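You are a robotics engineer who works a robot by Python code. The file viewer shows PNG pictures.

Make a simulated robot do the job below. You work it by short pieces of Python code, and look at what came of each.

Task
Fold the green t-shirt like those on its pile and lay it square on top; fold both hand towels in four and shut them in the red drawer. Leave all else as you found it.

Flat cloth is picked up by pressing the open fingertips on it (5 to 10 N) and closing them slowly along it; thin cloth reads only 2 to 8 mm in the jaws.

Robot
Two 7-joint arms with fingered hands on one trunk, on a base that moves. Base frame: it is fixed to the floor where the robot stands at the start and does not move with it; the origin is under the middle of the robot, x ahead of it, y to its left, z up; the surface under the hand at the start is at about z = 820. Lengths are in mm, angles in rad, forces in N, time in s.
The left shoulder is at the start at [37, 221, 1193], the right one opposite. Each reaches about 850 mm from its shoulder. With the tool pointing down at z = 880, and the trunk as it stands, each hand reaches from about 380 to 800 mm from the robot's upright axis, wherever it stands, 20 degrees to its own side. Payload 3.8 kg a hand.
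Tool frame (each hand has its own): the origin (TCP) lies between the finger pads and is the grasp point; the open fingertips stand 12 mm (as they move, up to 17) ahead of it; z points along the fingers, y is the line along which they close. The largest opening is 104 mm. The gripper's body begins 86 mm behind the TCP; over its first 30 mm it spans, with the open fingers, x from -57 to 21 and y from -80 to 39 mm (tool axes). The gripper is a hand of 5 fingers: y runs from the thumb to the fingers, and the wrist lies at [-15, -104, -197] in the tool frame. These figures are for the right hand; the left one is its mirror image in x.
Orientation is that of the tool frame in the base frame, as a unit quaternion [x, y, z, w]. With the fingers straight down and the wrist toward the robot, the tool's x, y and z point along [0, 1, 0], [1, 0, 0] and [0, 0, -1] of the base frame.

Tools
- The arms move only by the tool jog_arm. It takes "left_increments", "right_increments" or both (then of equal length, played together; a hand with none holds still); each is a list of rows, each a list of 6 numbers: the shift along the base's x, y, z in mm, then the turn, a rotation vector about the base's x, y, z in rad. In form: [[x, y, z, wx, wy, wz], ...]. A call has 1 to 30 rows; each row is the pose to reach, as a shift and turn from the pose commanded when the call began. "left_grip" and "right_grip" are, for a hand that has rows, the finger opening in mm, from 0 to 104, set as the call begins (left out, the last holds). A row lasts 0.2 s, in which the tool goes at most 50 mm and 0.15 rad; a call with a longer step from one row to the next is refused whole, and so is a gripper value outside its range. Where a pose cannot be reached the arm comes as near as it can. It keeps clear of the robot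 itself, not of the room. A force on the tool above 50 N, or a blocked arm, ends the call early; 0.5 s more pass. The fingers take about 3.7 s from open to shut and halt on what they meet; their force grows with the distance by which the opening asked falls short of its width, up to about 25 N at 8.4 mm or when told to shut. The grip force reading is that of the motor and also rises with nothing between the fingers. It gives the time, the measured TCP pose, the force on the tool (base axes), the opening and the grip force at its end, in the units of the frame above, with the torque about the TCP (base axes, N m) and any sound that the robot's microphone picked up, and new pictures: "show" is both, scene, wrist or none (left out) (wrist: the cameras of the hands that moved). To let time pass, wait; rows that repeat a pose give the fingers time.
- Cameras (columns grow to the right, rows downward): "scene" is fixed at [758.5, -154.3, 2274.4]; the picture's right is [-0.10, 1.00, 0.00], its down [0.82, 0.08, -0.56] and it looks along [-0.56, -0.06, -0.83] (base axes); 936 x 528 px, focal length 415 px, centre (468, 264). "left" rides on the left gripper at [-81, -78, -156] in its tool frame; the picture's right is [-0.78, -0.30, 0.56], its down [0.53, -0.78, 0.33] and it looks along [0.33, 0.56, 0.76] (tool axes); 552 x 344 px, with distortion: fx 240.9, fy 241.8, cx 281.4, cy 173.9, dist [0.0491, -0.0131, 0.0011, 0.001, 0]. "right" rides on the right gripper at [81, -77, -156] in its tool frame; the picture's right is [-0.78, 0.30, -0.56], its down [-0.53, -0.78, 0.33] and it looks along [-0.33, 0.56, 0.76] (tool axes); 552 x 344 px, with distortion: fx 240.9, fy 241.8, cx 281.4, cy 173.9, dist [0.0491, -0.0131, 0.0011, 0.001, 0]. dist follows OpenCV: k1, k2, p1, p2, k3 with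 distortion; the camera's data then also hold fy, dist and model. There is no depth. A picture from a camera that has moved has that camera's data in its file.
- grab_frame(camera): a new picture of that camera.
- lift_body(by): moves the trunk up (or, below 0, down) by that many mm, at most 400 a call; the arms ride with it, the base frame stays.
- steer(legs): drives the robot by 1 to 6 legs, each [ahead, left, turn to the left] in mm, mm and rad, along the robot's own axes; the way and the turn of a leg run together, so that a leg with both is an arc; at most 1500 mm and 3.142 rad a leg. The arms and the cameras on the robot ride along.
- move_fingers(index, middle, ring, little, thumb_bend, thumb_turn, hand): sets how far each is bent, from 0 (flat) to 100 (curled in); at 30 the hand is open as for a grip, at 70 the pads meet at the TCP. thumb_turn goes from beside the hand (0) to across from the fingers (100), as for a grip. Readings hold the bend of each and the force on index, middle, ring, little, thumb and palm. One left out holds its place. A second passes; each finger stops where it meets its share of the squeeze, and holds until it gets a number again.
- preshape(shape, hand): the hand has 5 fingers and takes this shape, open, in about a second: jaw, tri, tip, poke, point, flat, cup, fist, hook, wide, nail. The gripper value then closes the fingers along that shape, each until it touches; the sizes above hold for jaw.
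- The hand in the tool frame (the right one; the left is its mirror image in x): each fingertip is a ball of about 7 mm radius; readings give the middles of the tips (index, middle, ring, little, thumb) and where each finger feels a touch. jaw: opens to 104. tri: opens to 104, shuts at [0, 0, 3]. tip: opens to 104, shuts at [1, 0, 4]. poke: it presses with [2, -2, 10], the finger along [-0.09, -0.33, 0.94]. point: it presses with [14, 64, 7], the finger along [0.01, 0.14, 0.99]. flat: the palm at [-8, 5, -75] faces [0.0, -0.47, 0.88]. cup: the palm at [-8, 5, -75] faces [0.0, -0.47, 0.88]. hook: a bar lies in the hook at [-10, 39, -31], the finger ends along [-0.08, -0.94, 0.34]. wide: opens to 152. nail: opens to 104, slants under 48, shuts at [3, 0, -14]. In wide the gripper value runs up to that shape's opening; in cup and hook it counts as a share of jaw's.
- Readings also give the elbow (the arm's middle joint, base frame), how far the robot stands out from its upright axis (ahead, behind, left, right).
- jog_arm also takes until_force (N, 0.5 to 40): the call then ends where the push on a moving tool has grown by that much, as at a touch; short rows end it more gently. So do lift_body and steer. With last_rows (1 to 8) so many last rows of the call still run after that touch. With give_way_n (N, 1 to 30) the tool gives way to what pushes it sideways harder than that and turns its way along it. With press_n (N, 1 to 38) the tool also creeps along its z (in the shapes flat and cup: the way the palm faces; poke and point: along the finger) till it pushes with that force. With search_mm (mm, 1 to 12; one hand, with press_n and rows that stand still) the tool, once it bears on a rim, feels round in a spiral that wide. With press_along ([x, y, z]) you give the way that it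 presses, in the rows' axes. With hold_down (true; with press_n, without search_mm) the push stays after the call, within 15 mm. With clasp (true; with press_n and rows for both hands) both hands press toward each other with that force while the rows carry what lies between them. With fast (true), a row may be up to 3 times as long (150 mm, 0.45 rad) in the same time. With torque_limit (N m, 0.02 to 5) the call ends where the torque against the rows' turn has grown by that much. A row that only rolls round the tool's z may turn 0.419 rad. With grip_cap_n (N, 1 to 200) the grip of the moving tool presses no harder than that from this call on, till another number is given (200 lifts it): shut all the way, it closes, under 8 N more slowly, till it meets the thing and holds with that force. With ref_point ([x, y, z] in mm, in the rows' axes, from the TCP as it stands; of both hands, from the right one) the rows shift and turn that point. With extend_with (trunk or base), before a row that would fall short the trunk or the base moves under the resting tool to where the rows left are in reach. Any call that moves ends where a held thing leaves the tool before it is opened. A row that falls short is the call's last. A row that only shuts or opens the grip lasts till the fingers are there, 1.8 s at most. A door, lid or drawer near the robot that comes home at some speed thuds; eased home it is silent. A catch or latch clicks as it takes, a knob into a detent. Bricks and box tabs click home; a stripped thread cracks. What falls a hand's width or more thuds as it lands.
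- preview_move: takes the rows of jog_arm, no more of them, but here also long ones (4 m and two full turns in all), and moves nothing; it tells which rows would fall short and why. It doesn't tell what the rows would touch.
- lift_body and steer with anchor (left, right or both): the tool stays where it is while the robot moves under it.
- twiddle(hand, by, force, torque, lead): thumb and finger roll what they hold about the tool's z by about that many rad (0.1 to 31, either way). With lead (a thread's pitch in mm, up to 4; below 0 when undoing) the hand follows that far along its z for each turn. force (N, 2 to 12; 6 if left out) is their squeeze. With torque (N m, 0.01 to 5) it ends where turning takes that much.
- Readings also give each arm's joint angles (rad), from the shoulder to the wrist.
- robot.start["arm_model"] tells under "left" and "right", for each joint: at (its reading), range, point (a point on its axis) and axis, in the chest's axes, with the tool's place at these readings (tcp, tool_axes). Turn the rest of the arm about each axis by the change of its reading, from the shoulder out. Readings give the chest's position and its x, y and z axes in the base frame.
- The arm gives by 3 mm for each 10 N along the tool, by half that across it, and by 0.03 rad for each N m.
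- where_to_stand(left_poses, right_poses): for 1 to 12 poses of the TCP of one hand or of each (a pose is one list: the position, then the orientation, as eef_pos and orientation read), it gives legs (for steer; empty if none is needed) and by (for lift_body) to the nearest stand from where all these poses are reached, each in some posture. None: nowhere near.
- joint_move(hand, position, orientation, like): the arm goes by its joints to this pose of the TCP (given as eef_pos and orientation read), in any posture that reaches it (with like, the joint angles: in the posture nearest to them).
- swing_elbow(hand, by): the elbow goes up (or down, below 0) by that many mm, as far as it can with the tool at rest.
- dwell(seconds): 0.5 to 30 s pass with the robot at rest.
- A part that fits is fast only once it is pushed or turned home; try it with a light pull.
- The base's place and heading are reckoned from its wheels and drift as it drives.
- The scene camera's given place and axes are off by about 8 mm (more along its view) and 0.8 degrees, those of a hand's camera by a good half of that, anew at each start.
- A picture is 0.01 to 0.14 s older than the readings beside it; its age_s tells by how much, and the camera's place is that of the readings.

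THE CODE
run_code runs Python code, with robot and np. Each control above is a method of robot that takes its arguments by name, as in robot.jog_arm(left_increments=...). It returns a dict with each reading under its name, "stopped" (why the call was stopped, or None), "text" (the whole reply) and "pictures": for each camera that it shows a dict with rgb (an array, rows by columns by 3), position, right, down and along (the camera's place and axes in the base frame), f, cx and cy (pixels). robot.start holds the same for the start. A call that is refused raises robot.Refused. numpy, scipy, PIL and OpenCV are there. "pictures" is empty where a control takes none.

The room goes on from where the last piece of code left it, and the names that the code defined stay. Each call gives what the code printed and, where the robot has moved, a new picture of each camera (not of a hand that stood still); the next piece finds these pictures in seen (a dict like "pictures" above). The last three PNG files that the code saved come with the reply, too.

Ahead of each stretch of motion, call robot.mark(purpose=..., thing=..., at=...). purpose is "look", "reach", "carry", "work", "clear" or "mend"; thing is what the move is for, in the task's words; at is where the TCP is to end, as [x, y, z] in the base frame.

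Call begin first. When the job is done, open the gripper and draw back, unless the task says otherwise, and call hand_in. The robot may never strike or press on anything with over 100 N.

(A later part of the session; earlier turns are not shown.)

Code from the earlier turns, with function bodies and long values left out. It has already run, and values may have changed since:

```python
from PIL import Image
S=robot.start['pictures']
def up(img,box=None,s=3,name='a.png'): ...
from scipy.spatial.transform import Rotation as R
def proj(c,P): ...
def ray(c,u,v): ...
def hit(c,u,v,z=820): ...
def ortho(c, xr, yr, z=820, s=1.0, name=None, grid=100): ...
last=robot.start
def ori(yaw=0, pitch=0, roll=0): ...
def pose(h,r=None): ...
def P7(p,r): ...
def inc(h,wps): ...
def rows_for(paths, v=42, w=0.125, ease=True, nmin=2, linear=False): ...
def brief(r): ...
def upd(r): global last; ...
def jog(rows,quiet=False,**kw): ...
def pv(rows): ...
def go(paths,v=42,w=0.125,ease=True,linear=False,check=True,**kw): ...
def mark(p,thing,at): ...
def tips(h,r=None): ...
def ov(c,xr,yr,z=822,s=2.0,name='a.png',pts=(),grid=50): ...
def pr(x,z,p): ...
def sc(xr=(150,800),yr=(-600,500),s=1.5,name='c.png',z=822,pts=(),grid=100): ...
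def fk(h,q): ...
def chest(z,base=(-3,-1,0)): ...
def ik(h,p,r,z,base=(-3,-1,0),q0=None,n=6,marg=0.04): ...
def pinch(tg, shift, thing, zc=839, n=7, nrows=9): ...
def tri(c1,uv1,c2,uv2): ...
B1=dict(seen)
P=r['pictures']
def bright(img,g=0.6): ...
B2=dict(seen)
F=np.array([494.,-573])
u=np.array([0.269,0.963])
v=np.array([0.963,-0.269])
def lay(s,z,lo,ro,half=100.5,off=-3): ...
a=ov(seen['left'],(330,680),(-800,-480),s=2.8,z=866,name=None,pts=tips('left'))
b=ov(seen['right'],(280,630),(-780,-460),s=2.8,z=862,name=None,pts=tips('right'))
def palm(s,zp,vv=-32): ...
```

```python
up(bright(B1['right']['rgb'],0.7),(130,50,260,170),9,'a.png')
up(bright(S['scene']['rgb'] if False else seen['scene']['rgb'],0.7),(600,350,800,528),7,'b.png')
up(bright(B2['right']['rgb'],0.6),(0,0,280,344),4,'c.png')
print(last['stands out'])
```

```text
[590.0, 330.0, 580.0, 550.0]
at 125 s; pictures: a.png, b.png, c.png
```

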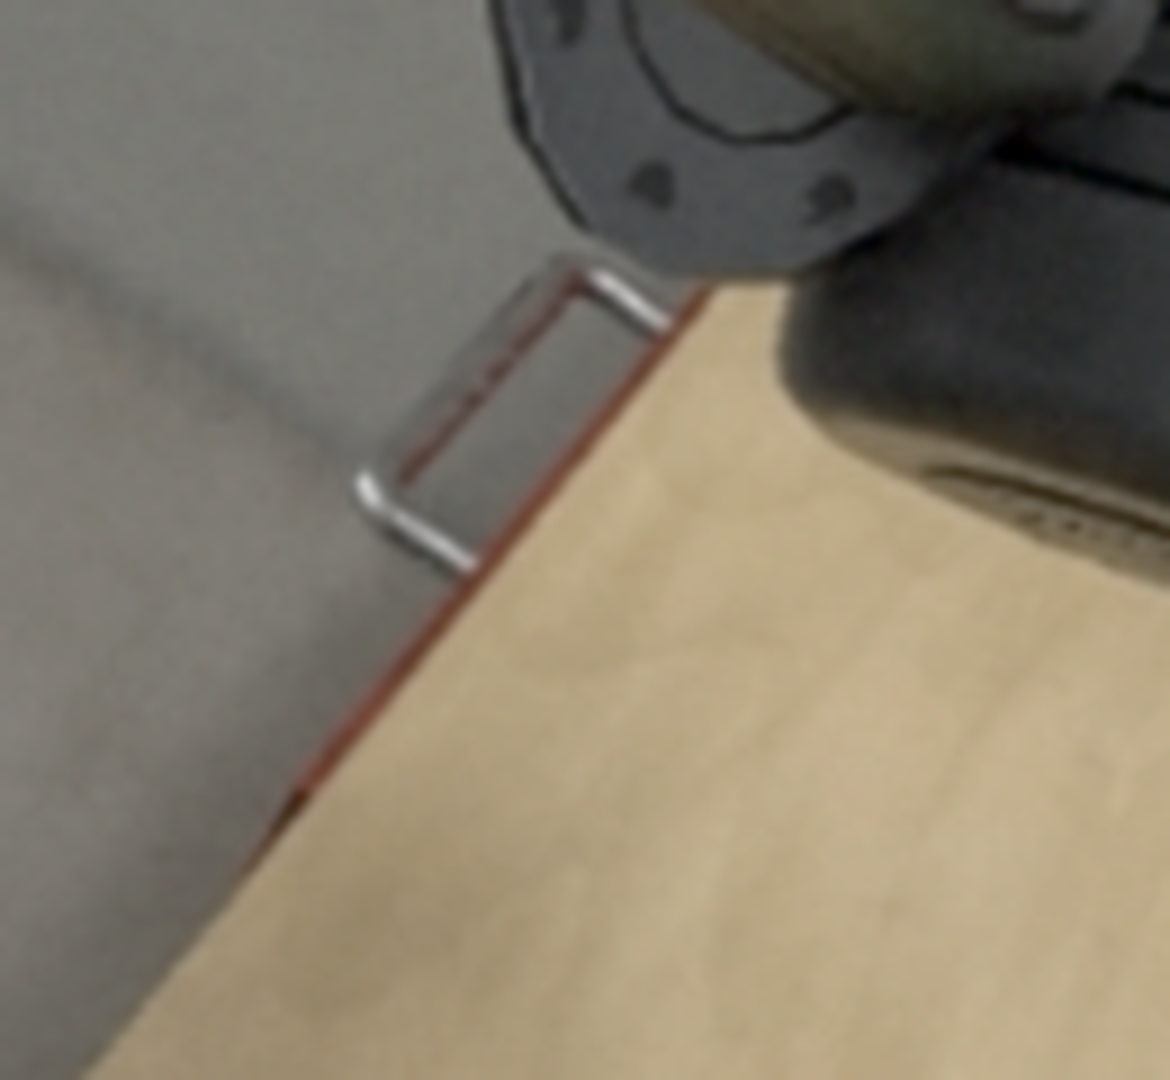

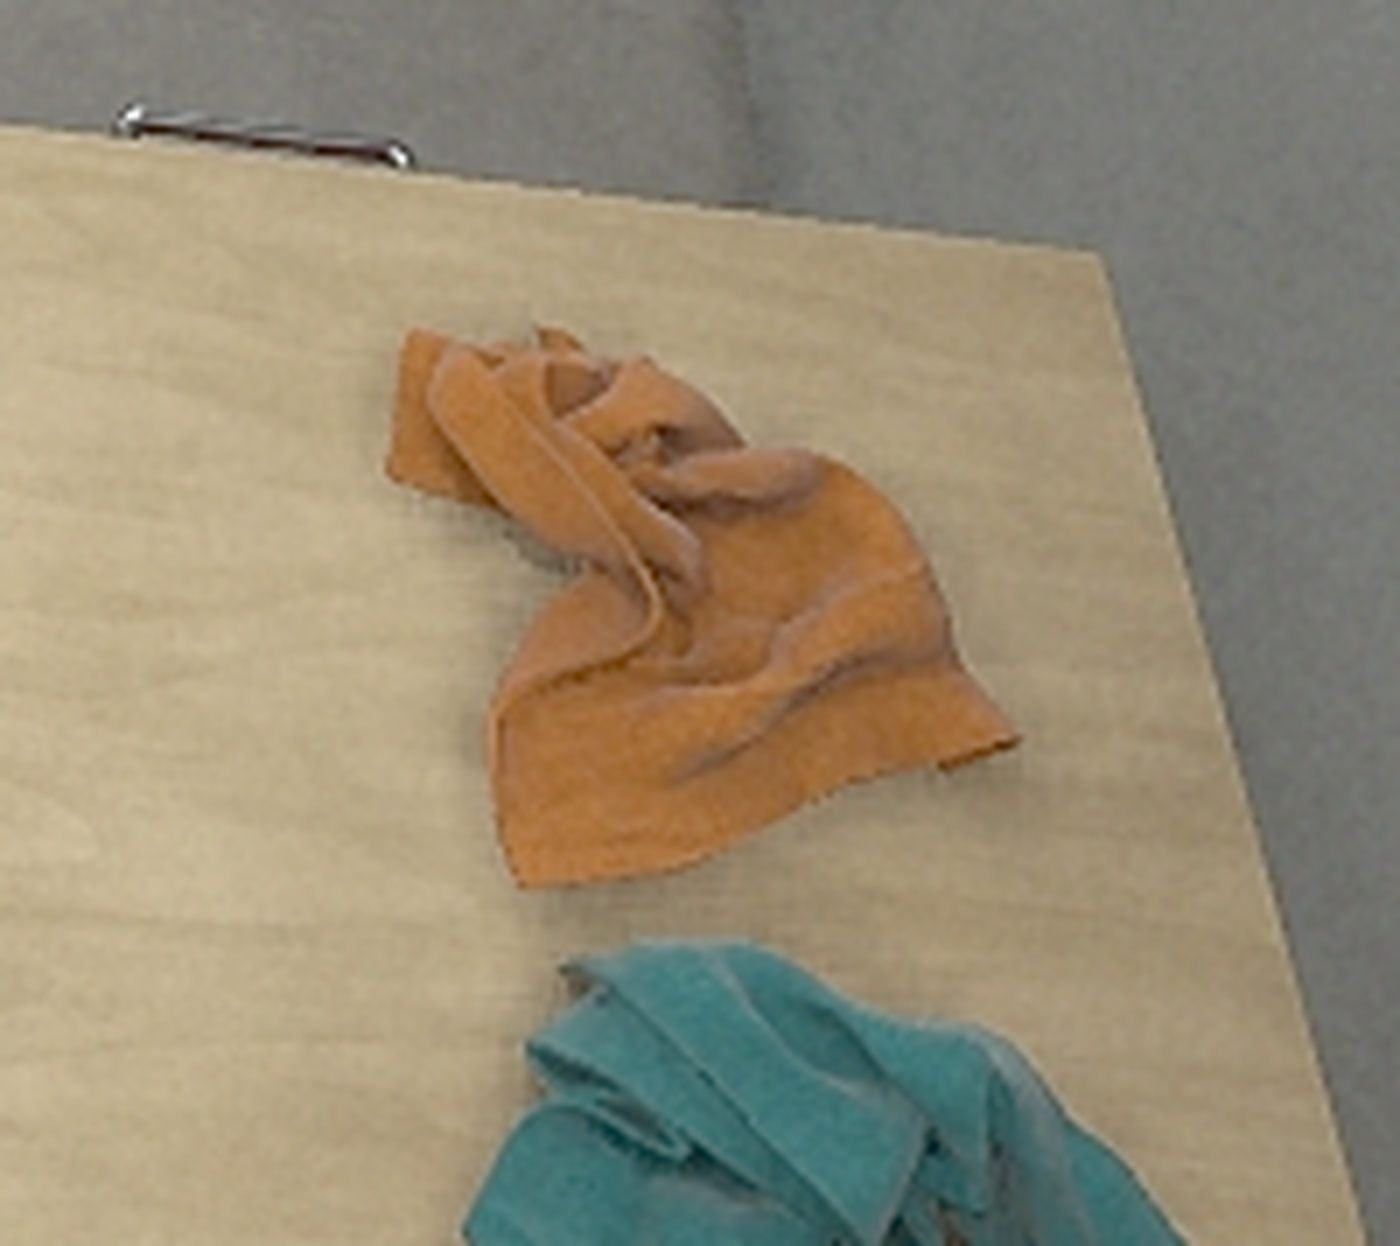

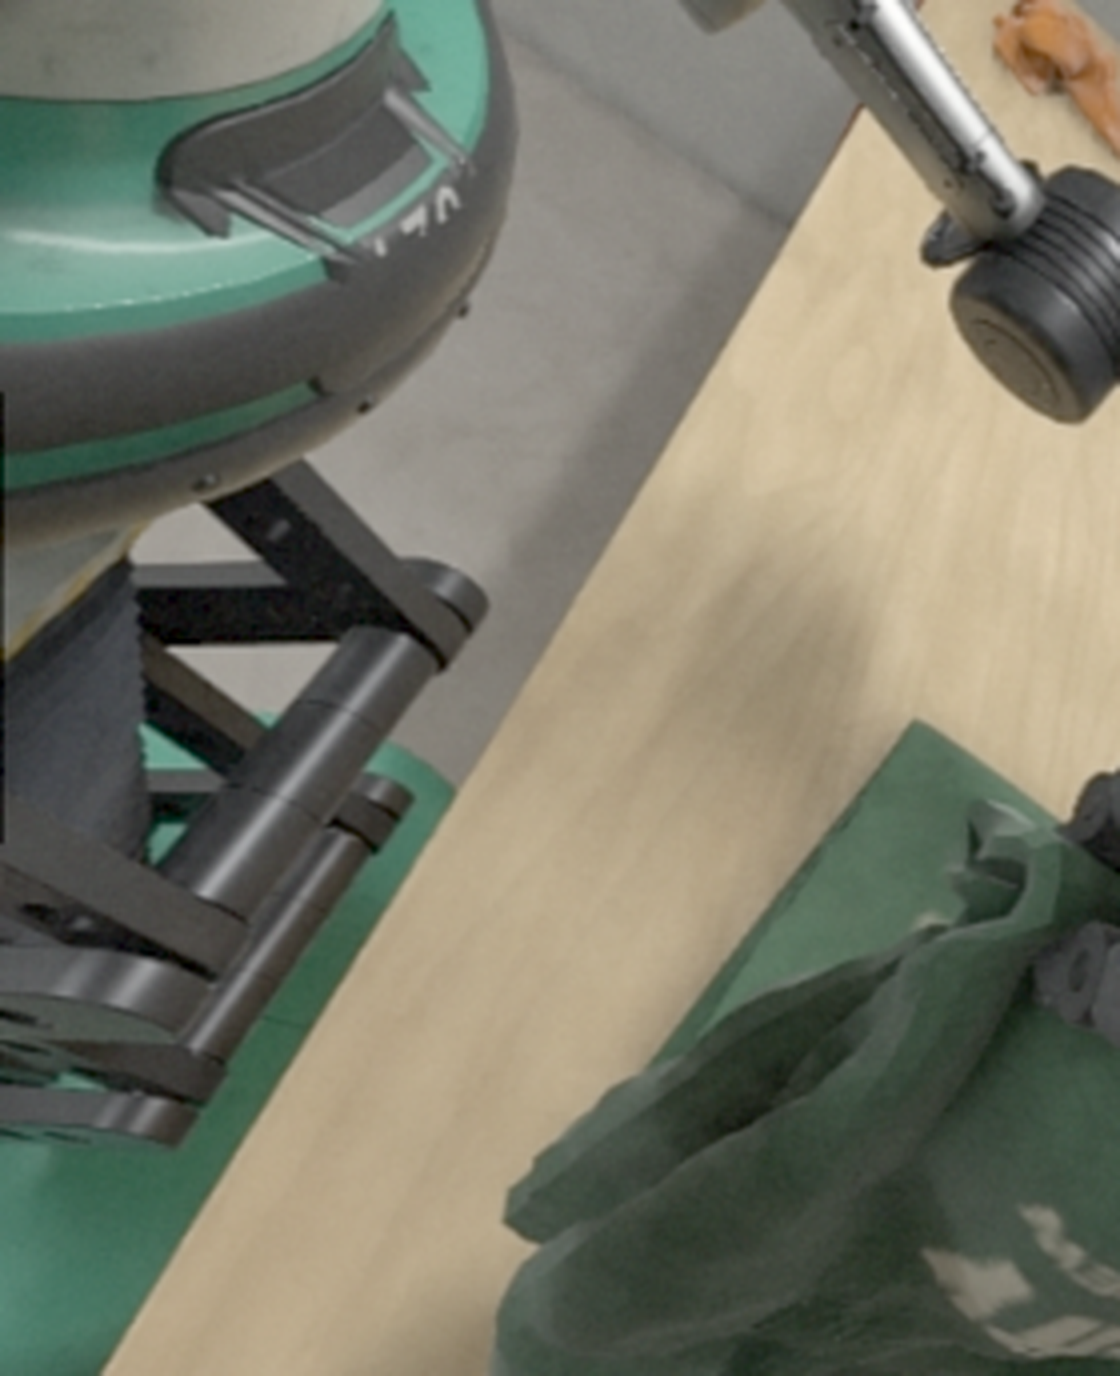

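```python
Sc=seen['scene']
print('handle near end',tri(B1['right'],(130+365/9,50+485/9),Sc,(600+125/7,350+118/7)))
print('handle far end',tri(B1['right'],(130+575/9,50+262/9),Sc,(600+403/7,350+153/7)))
for z in (780,740,700): print('red end',hit(B1['right'],130+298/9,50+795/9,z).round())
print('knee',tri(B2['right'],(100/4,1000/4),B2['scene'],(326,326)),tri(B2['right'],(160/4,990/4),B2['scene'],(328,326)))
print('base edge',[hit(B2['right'],x/4,y/4,z).round() for x,y in [(440,780),(380,742)] for z in (200,300)],[hit(B2['scene'],x,y,z).round() for x,y in [(430,346),(415,312)] for z in (200,300)])
up(bright(B2['scene']['rgb'],0.6),(300,270,450,360),9,'a.png')
```

```text
handle near end (array([142., 361., 738.]), 1.4)
handle far end (array([145., 513., 730.]), 1.3)
red end [178. 221. 780.]
red end [175. 253. 740.]
red end [171. 285. 700.]
knee (array([  95., -779.,  782.]), 19.8) (array([ 104., -770.,  789.]), 5.9)
base edge [array([ 115., -382.,  200.]), array([ 121., -427.,  300.]), array([  52., -362.,  200.]), array([  64., -409.,  300.])] [array([ -91., -442.,  200.]), array([ -50., -428.,  300.]), array([-283., -556.,  200.]), array([-233., -536.,  300.])]
at 125 s; pictures: a.png
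```

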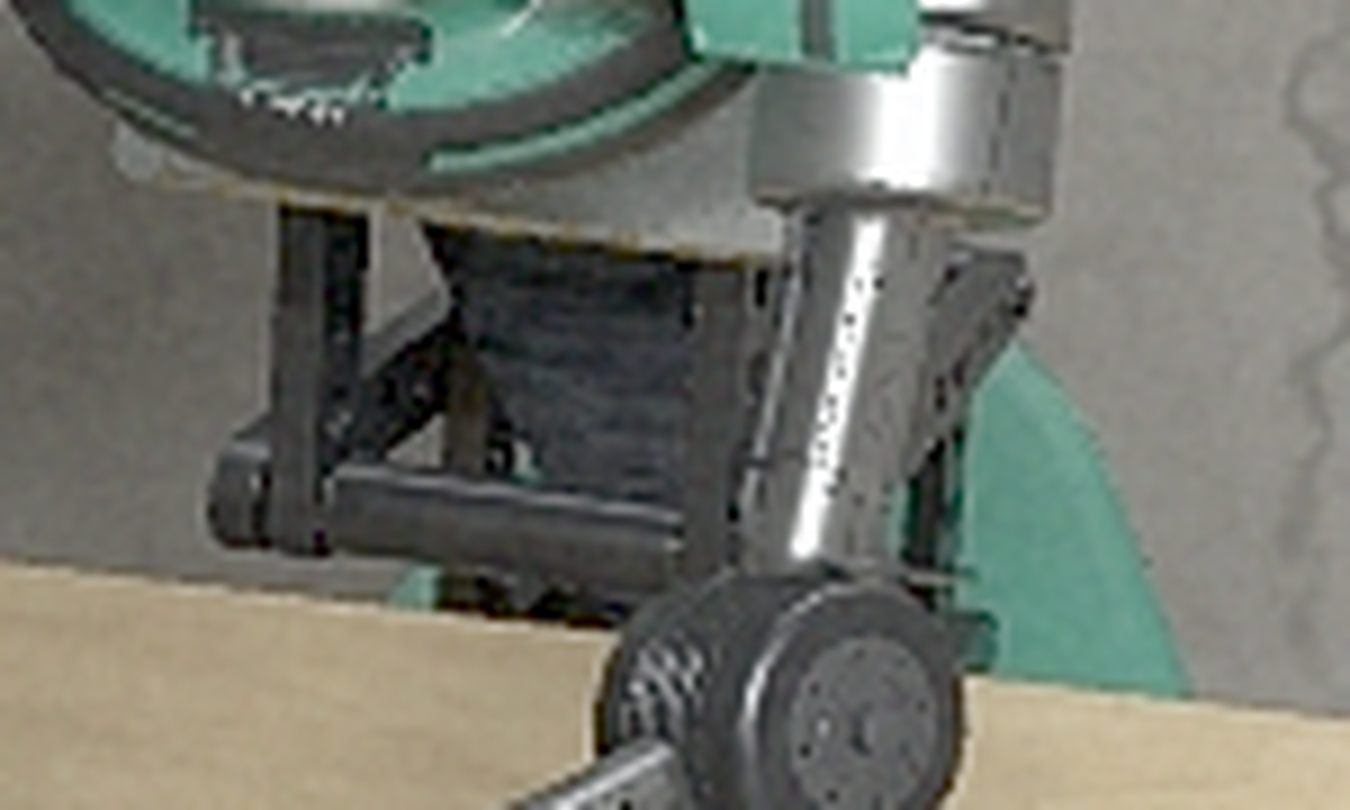

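```python
mark('reach','orange hand towel',(230,-20,1010))
r=upd(robot.preshape(shape='jaw',hand='left'))
r=go({'left':[((500,-400,1020),ori(-8,10))],'right':[((305,-760,1010),ori(62,12))]},left_grip=44,right_grip=44,quiet=True)
r=upd(robot.steer(legs=[[-122,690,0.03]])); brief(r)
c=robot.grab_frame(camera='right')['pictures']['right']; C1=c
up(bright(c['rgb'],0.65),None,3,'a.png')
```

```text
t=133.6 stopped=None base=[-116.9, 34.9, -0.025] chest=[-121.2, 35.0, 1199.5]
 left: p=[397.9, 290.2, 1019.7] q=[0.746, 0.661, 0.058, 0.063] F=[0.0, -0.6, -0.1] w=42.9 gf=0.0 ff=[0.0, 0.0, 0.1, 0.1, 0.1, 0.0] j=[1.422, 1.384, -1.316, 2.159, 0.969, -1.002, 0.838] el=[13.0, 535.0, 1184.3]
 right: p=[213.5, -74.1, 1009.8] q=[0.232, 0.967, 0.105, 0.022] F=[0.1, -0.2, 0.1] w=44.0 gf=0.0 ff=[0.0, 0.1, 0.0, 0.0, 0.1, 0.0] j=[0.524, 1.319, -0.466, 2.51, 1.511, -0.887, -0.115] el=[-34.9, -467.1, 1129.0]
at 134 s; pictures: scene, right, left, a.png
```

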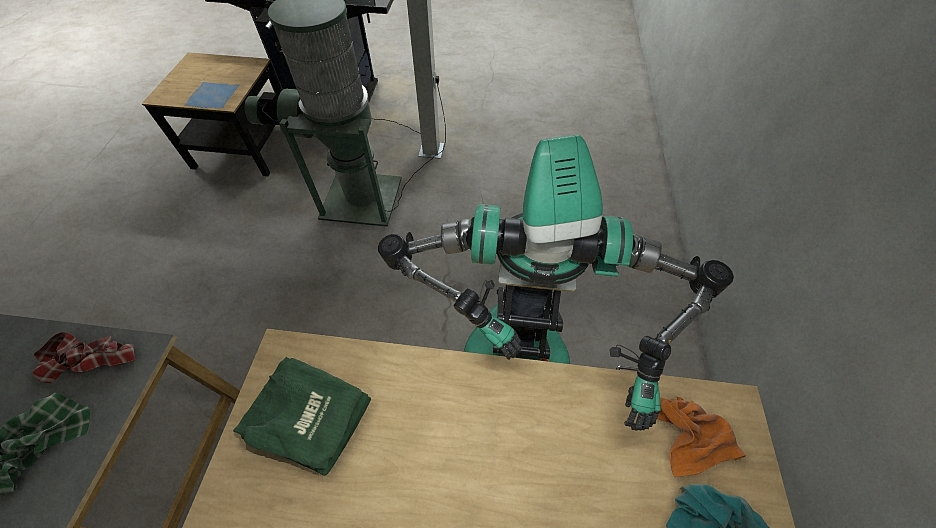

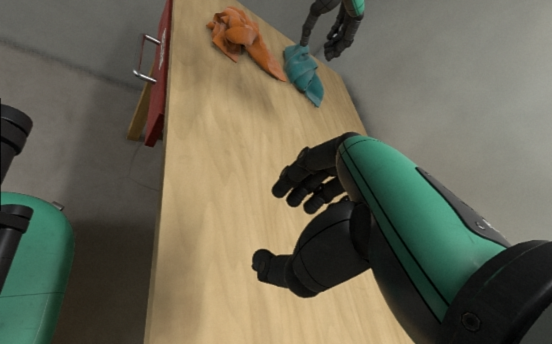

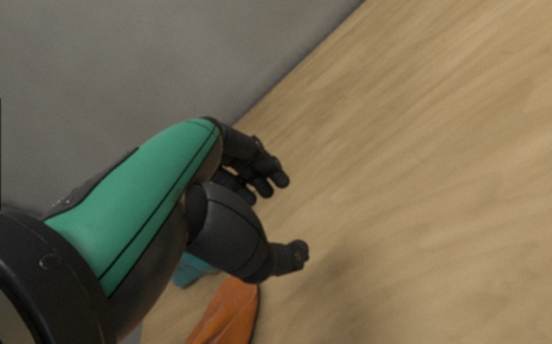

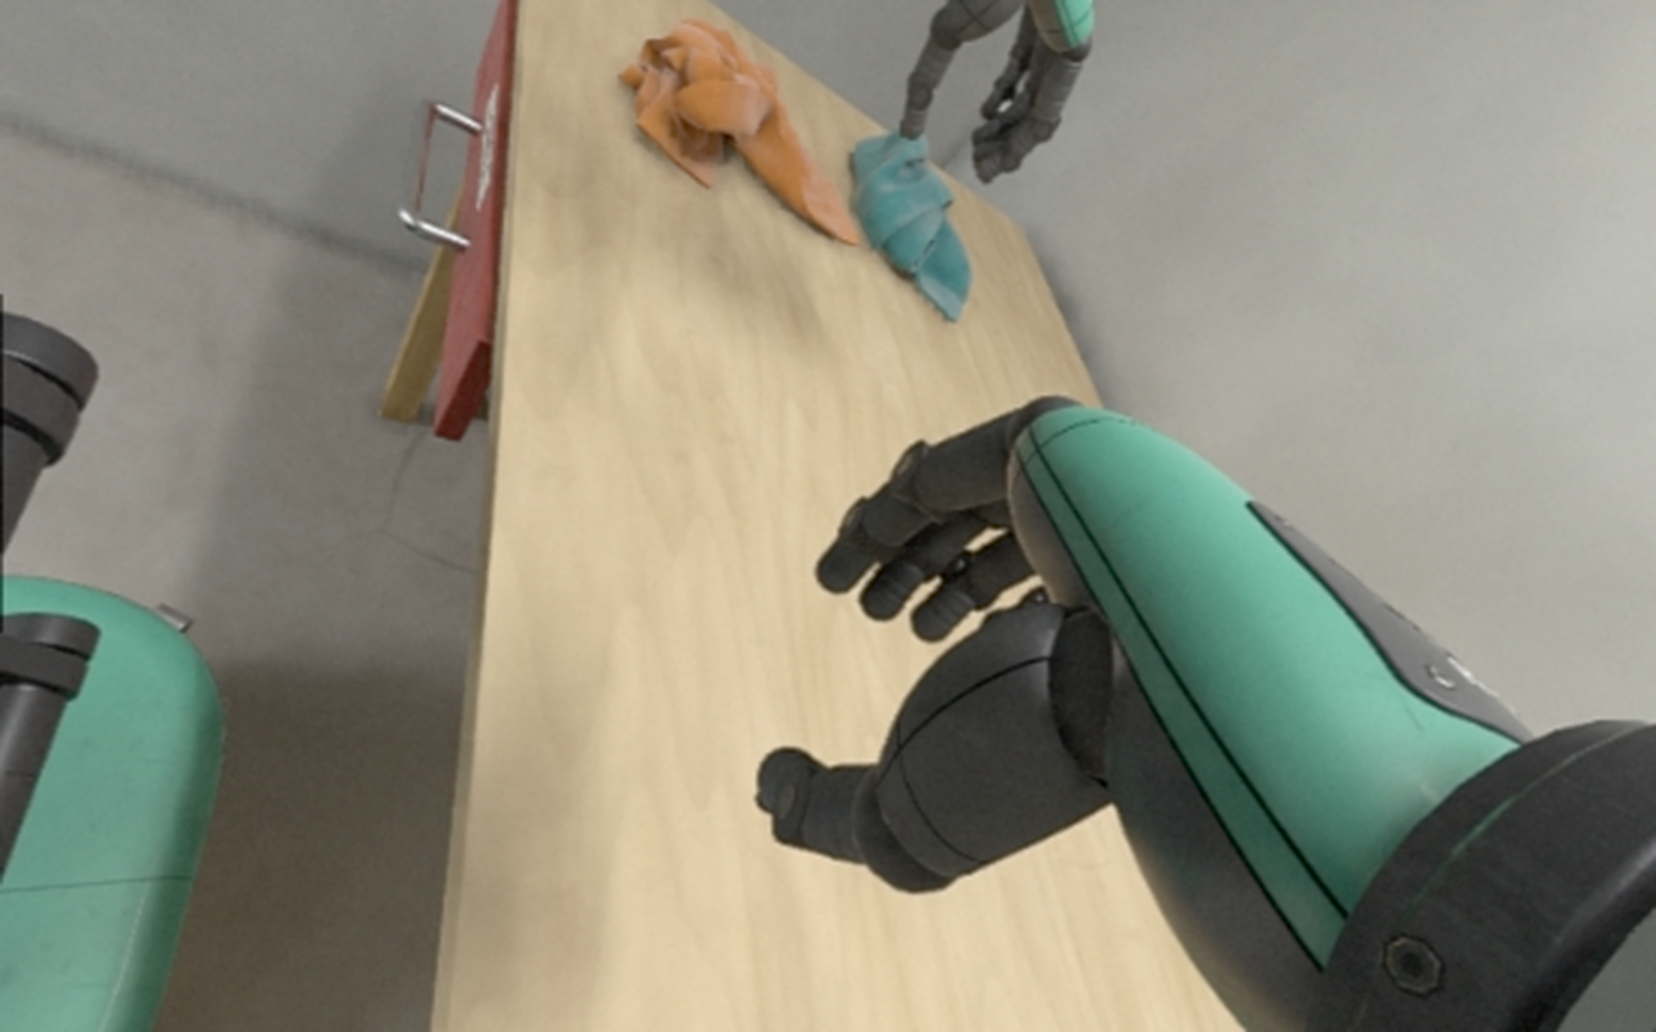

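```python
Sc=seen['scene']; C2=dict(seen)
print('orange A',tri(C1,(857/3,243/3),Sc,(674.3,476.6)),hit(C1,857/3,243/3,822).round(),hit(Sc,674.3,476.6,822).round())
print('teal c',hit(C1,953/3,320/3,822).round(),hit(Sc,666.5,526,822).round())
print('handle',tri(C1,(405/3,215/3),Sc,(617.9,366.9)),tri(C1,(435/3,105/3),Sc,(657.6,371.9)))
def hitx(c,u_,v_,x):
    d=ray(c,u_,v_); p=np.array(c['position']); return (p+d*(x-p[0])/d[0]).round()
print('table edge',[hit(C1,a/3,b/3,820).round() for a,b in [(447,1030),(495,500),(517,10)]])
for x in (180,185,190): print(x,hitx(C1,478/3,342/3,x),hitx(C1,433/3,434/3,x),hitx(C1,468/3,245/3,x))
print('leg',hit(C1,383/3,417/3,0).round(),hit(C1,415/3,421/3,0).round())
print('base',[hit(C1,a/3,b/3,250).round() for a,b in [(222,720),(190,880),(150,600)]])
up(bright(C1['rgb'],0.7),(195,0,335,115),11,'a.png')
ov(Sc,(200,700),(380,820),s=3,z=825,name='b.png');
```

```text
orange A (array([521., 472., 823.]), 1.5) [523. 473. 822.] [521. 473. 822.]
teal c [649. 421. 822.] [657. 426. 822.]
handle (array([141., 363., 737.]), 4.2) (array([150., 509., 737.]), 3.9)
table edge [array([ 173., -133.,  820.]), array([180.,  83., 820.]), array([189., 548., 820.])]
180 [180. 228. 776.] [180. 237. 661.] [180. 359. 736.]
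185 [185. 249. 754.] [185. 259. 634.] [185. 388. 713.]
190 [190. 270. 733.] [190. 280. 606.] [190. 416. 689.]
leg [225. 757.   0.] [270. 763.   0.]
base [array([101., 165., 250.]), array([103.,  26., 250.]), array([ 30., 284., 250.])]
at 134 s; pictures: a.png, b.png
```

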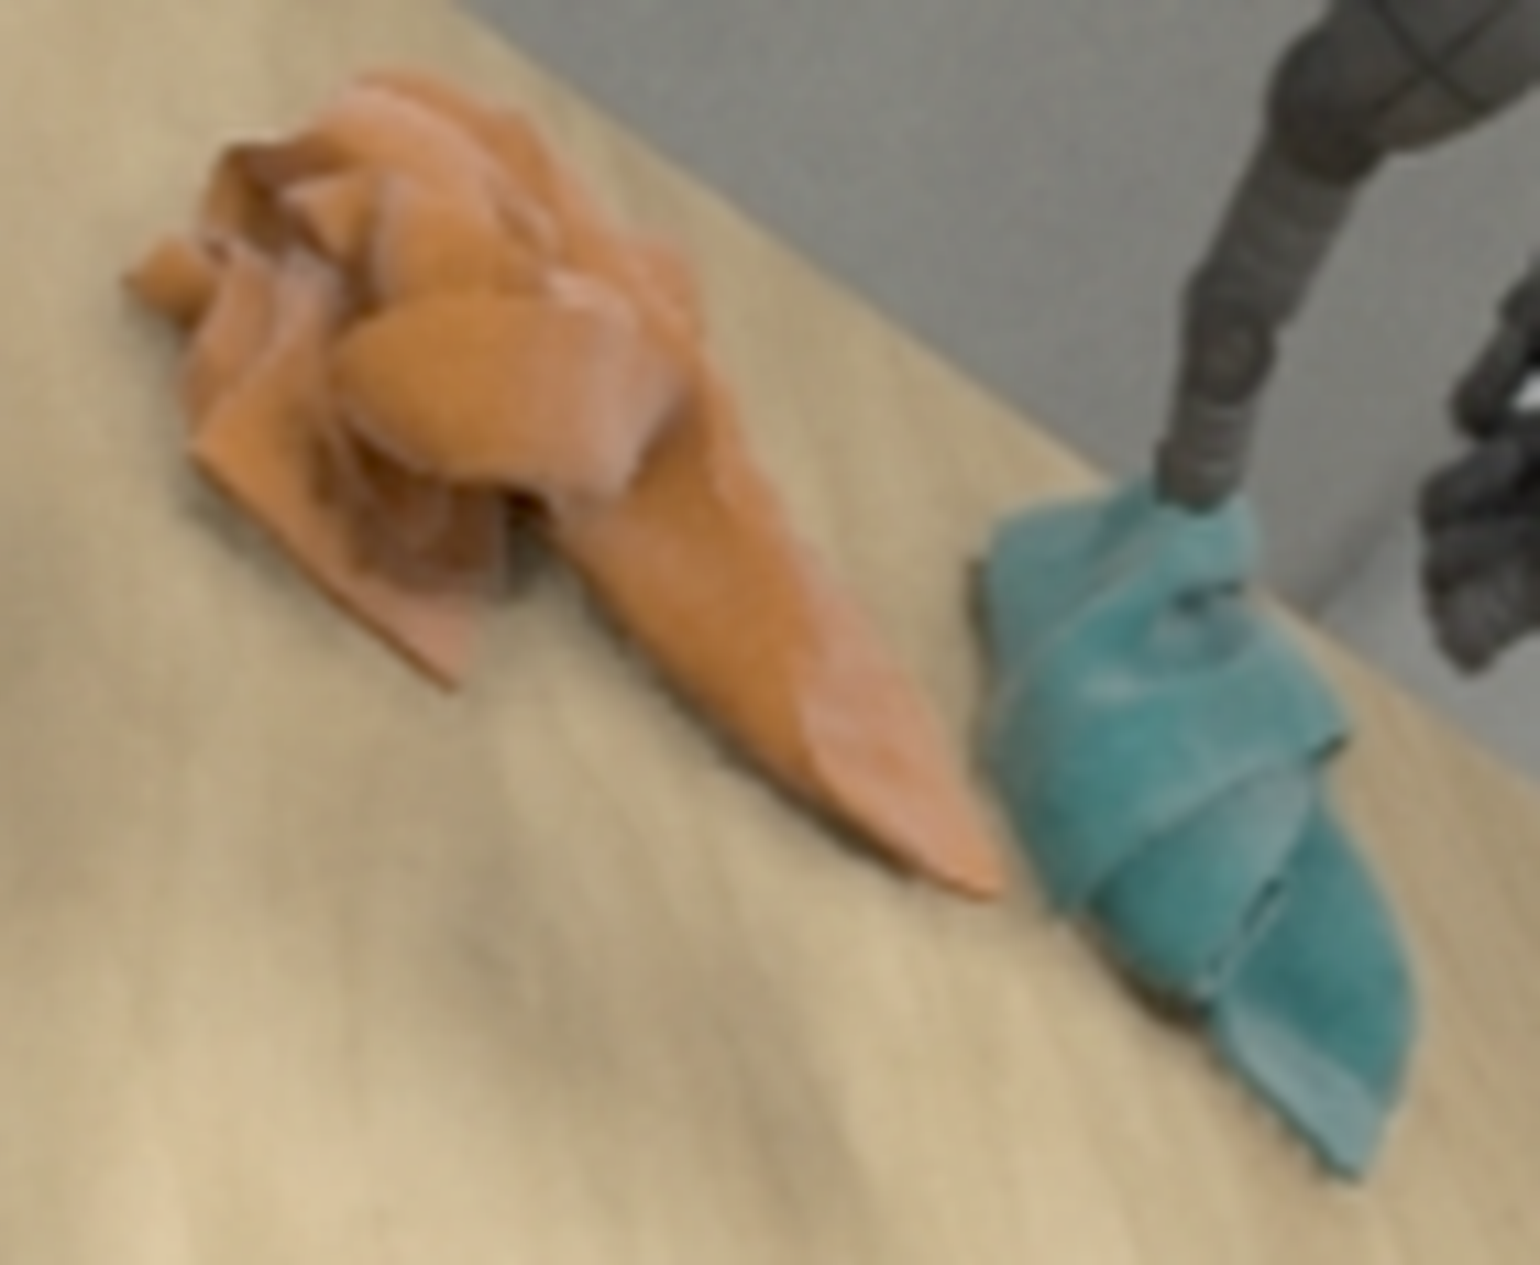

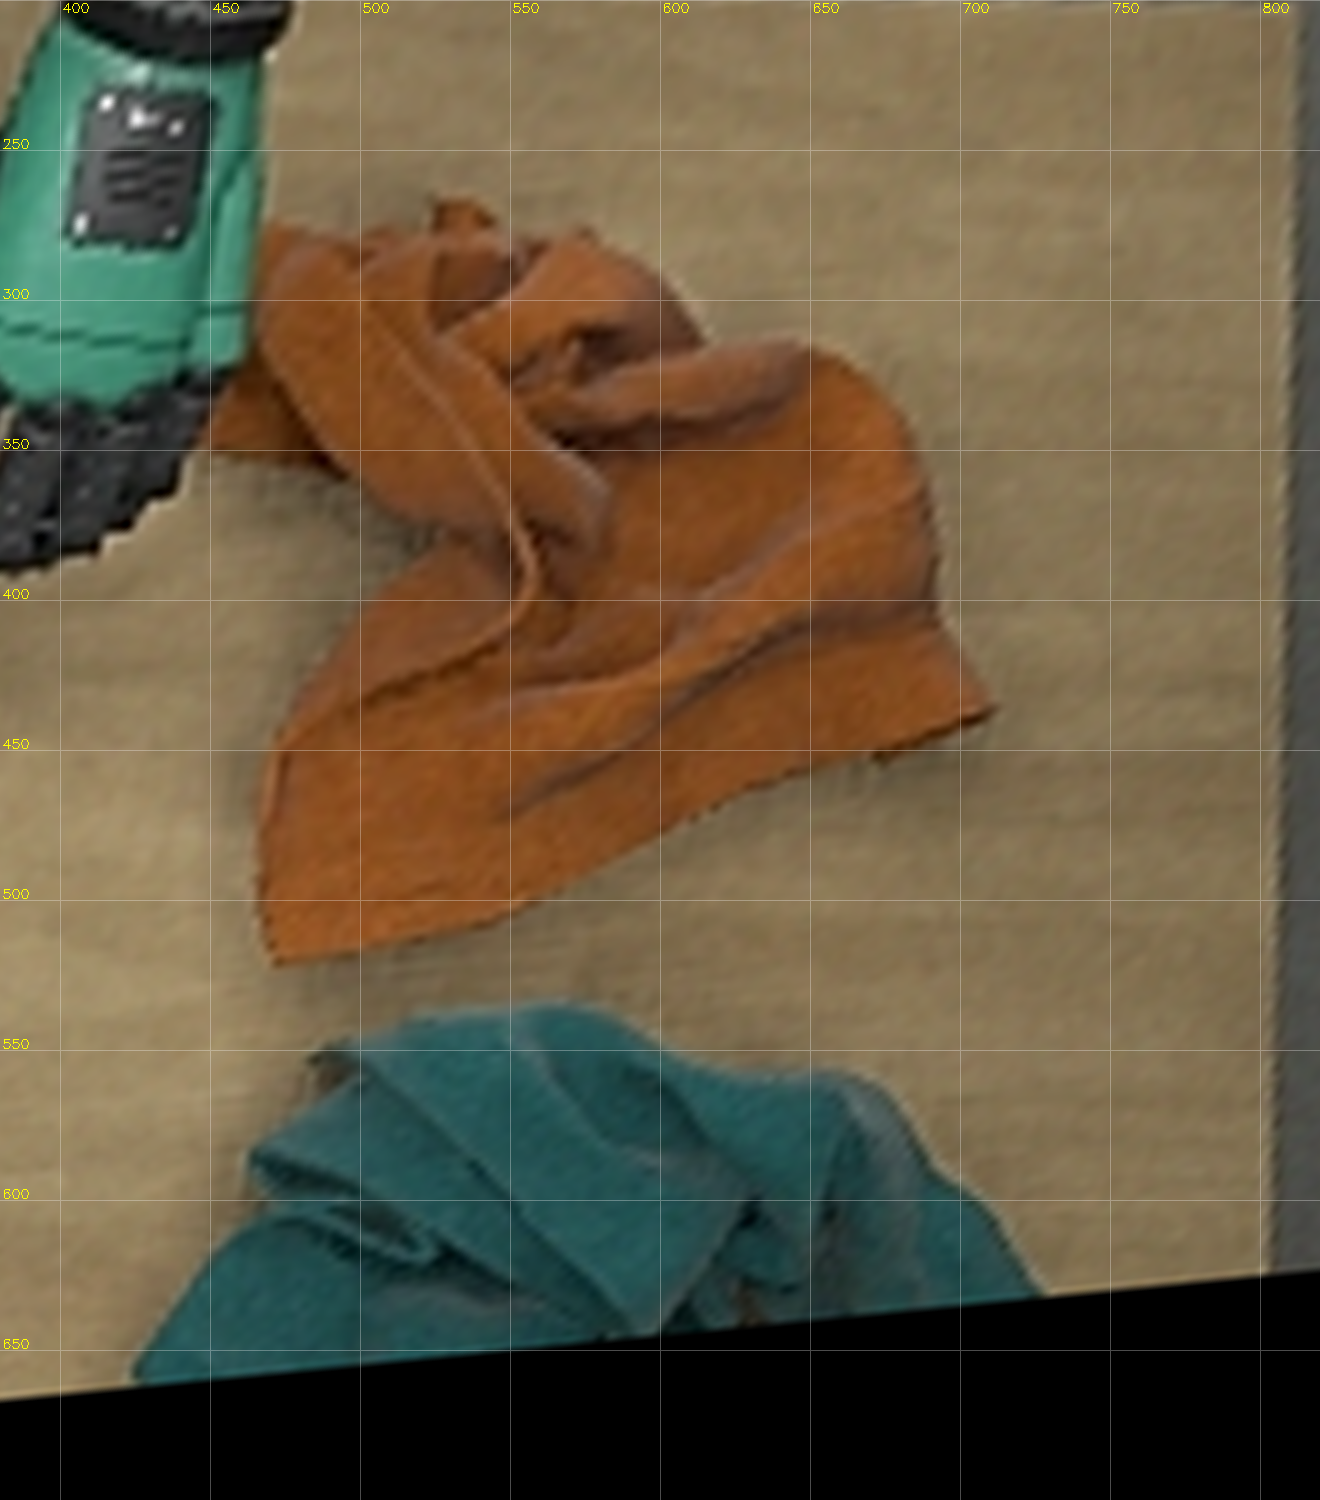

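```python
def base(): return np.array(last['robot x, y, heading'],float)
def legs_to(*goals):
    b=base(); out=[]
    for g in goals:
        g=np.array(g,float); dth=g[2]-b[2]; d=R.from_euler('z',-b[2]).apply([g[0]-b[0],g[1]-b[1],0])[:2]
        if abs(dth)>1e-3:   # arc: way and turn run together
            a=np.sin(dth)/dth; c_=(1-np.cos(dth))/dth
            d=np.linalg.solve(np.array([[a,-c_],[c_,a]]),d)
        out.append([float(d[0]),float(d[1]),float(dth)]); b=g
    return out
mark('reach','orange hand towel',(487,495,900))
r=upd(robot.steer(legs=legs_to((-72,405,0.03)))); brief(r)
r=go({'left':[((415,678,905),ori(8,0))],'right':[((400,420,985),ori(42,5)),((487,493,895),ori(28,0))]},left_grip=33,right_grip=33,show='both')
P=r['pictures']; D1=P
a=ov(P['left'],(300,600),(520,820),s=3,pts=tips('left'),name=None,z=828)
b=ov(P['right'],(380,680),(380,680),s=3,pts=tips('right'),name=None,z=824)
Image.fromarray(np.hstack([a,b])).save('a.png')
```

```text
t=136.2 stopped=None base=[-70.6, 409.2, 0.031] chest=[-76.2, 408.7, 1199.7]
 left: p=[427.9, 693.6, 1020.1] q=[0.726, 0.682, 0.06, 0.06] F=[-0.2, -0.6, -0.2] w=42.9 gf=0.0 ff=[0.0, 0.2, 0.0, 0.1, 0.1, 0.1] j=[1.422, 1.384, -1.316, 2.159, 0.969, -1.002, 0.838] el=[30.1, 917.0, 1184.0]
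 right: p=[264.5, 319.1, 1009.8] q=[0.204, 0.973, 0.106, 0.019] F=[0.2, -0.5, 0.1] w=44.0 gf=0.1 ff=[0.1, 0.0, 0.0, 0.1, 0.0, 0.0] j=[0.524, 1.319, -0.466, 2.51, 1.511, -0.887, -0.115] el=[39.9, -86.8, 1130.0]
Traceback (most recent call last):
  File "code45", line 14, in <module>
    r=go({'left':[((415,678,905),ori(8,0))],'right':[((400,420,985),ori(42,5)),((487,493,895),ori(28,0))]},left_grip=33,right_grip=33,show='both')
  File "code4", line 45, in go
    rows=rows_for(paths,v,w,ease,linear=linear)
  File "code4", line 12, in rows_for
    fp={h:(interp1d(t,Ps[h],axis=0) if (linear or n==2) else PchipInterpolator(t,Ps[h])) for h in Ps}
           ~~~~~~~~^^^^^^^^^^^^^^^^
ValueError: x and y arrays must be equal in length along interpolation axis.
at 136 s; pictures: scene, right, left
```

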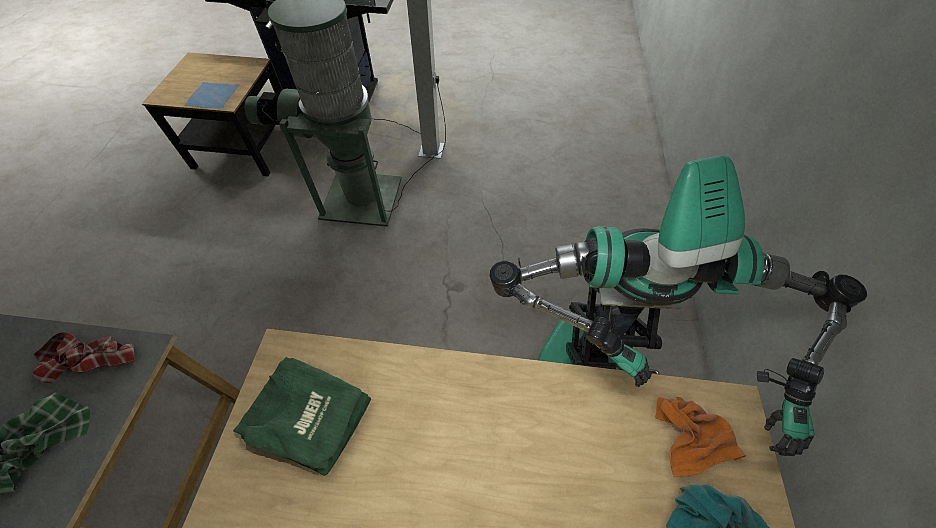

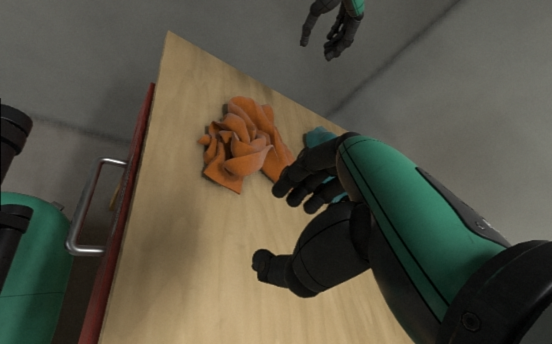

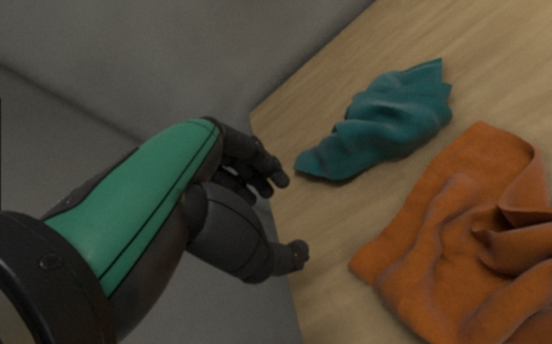

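```python
D0=dict(seen)
a=ov(seen['left'],(300,800),(380,830),s=2.6,name=None,z=826)
Image.fromarray(bright(a,0.75)).save('a.png')
up(bright(seen['right']['rgb'],0.7),(0,20,320,344),4,'b.png')
print('B',tri(seen['left'],(348,266),seen['scene'],(745.5,456)),'A',tri(seen['left'],(480,121.5),seen['scene'],(674.3,476.6)))
```

```text
B (array([442., 713., 833.]), 13.7) A (array([524., 475., 826.]), 9.2)
at 136 s; pictures: a.png, b.png
```

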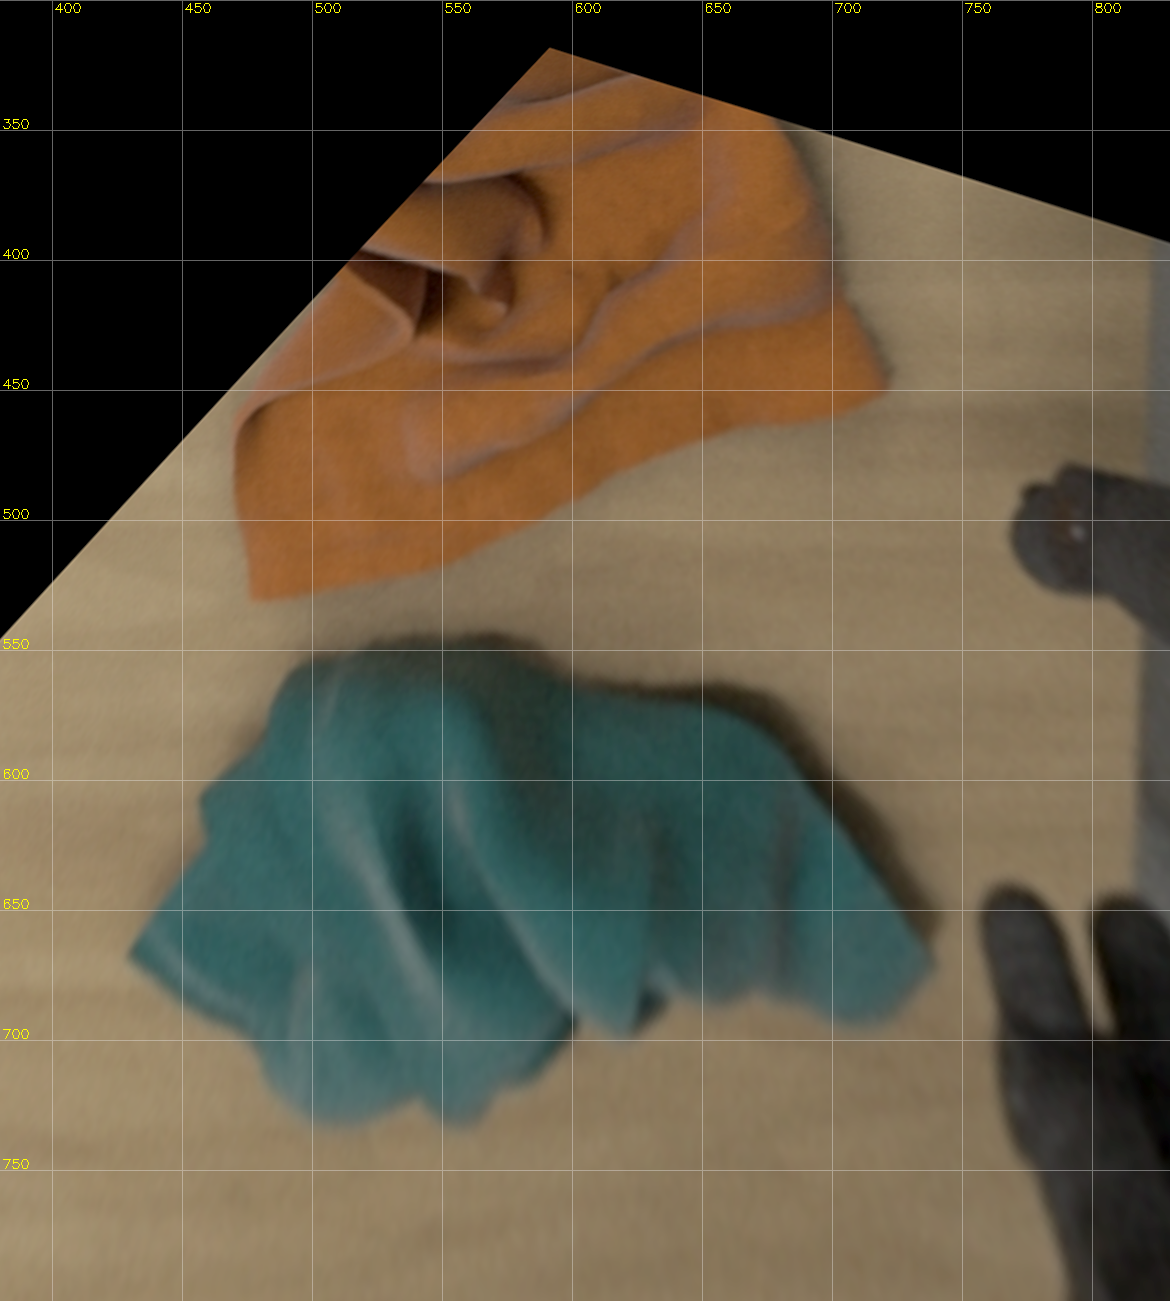

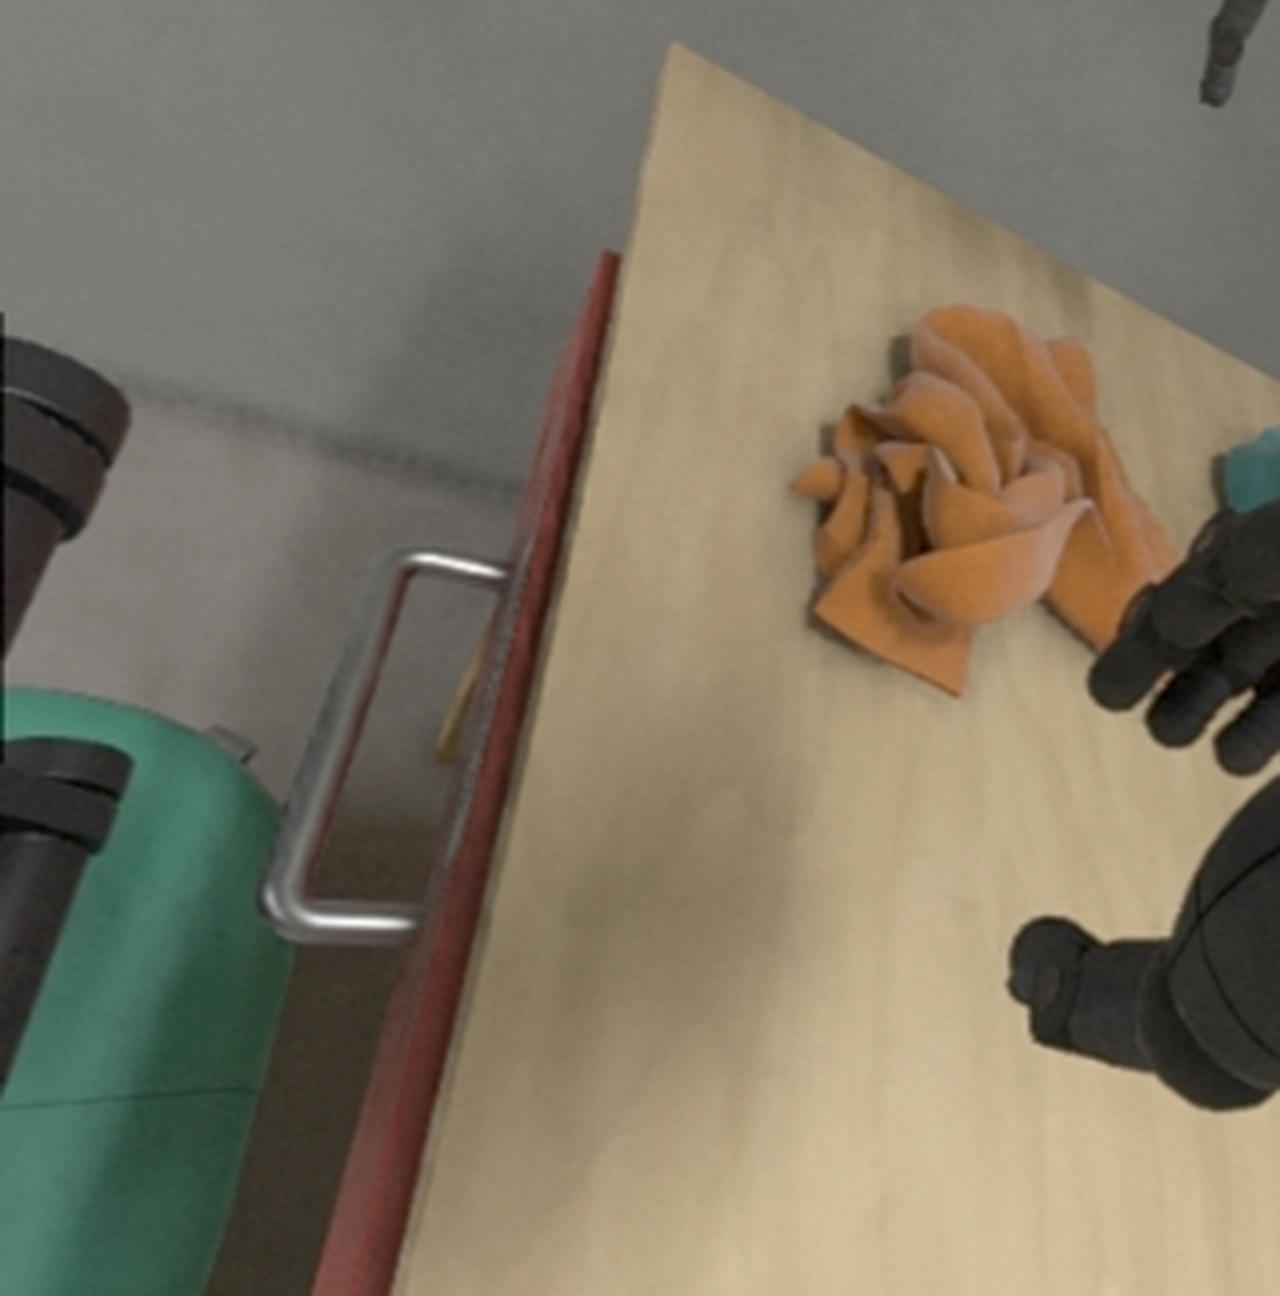

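```python
mark('reach','orange hand towel',(493,497,880))
r=go({'left':[((424,692,960),ori(6,5)),((422,690,885),ori(10,0))],'right':[((420,440,975),ori(40,5)),((493,497,880),ori(26,0))]},left_grip=33,right_grip=33,show='both')
P=r['pictures']; D1=P
a=ov(P['left'],(330,580),(560,810),s=3.6,pts=tips('left'),name=None,z=828)
b=ov(P['right'],(400,650),(400,650),s=3.6,pts=tips('right'),name=None,z=824)
Image.fromarray(bright(np.hstack([a,b]),0.8)).save('a.png')
```

```text
t=138.8 stopped=None base=[-70.5, 409.6, 0.031] chest=[-75.1, 410.7, 1199.7]
 left: p=[422.5, 692.0, 884.0] q=[0.641, 0.767, -0.001, 0.001] F=[-0.1, -0.2, 0.0] w=34.0 gf=0.1 ff=[0.1, 0.0, 0.1, 0.0, 0.0, 0.0] j=[1.213, 1.203, -1.414, 2.019, 0.717, -1.084, 1.171] el=[70.8, 898.8, 1143.2]
 right: p=[493.7, 499.6, 880.0] q=[0.53, 0.848, 0.0, -0.001] F=[0.2, 0.0, -0.1] w=34.0 gf=0.1 ff=[0.0, 0.1, 0.0, 0.1, 0.0, 0.0] j=[1.011, 0.157, -1.042, 1.384, 0.51, -1.223, 0.576] el=[212.8, 178.0, 1031.1]
 >> left joints allow a turn about the tool's z of: [3.665, -2.094]
 >> right joints allow a turn about the tool's z of: [1.396, -1.396]
at 139 s; pictures: scene, right, left, a.png
```

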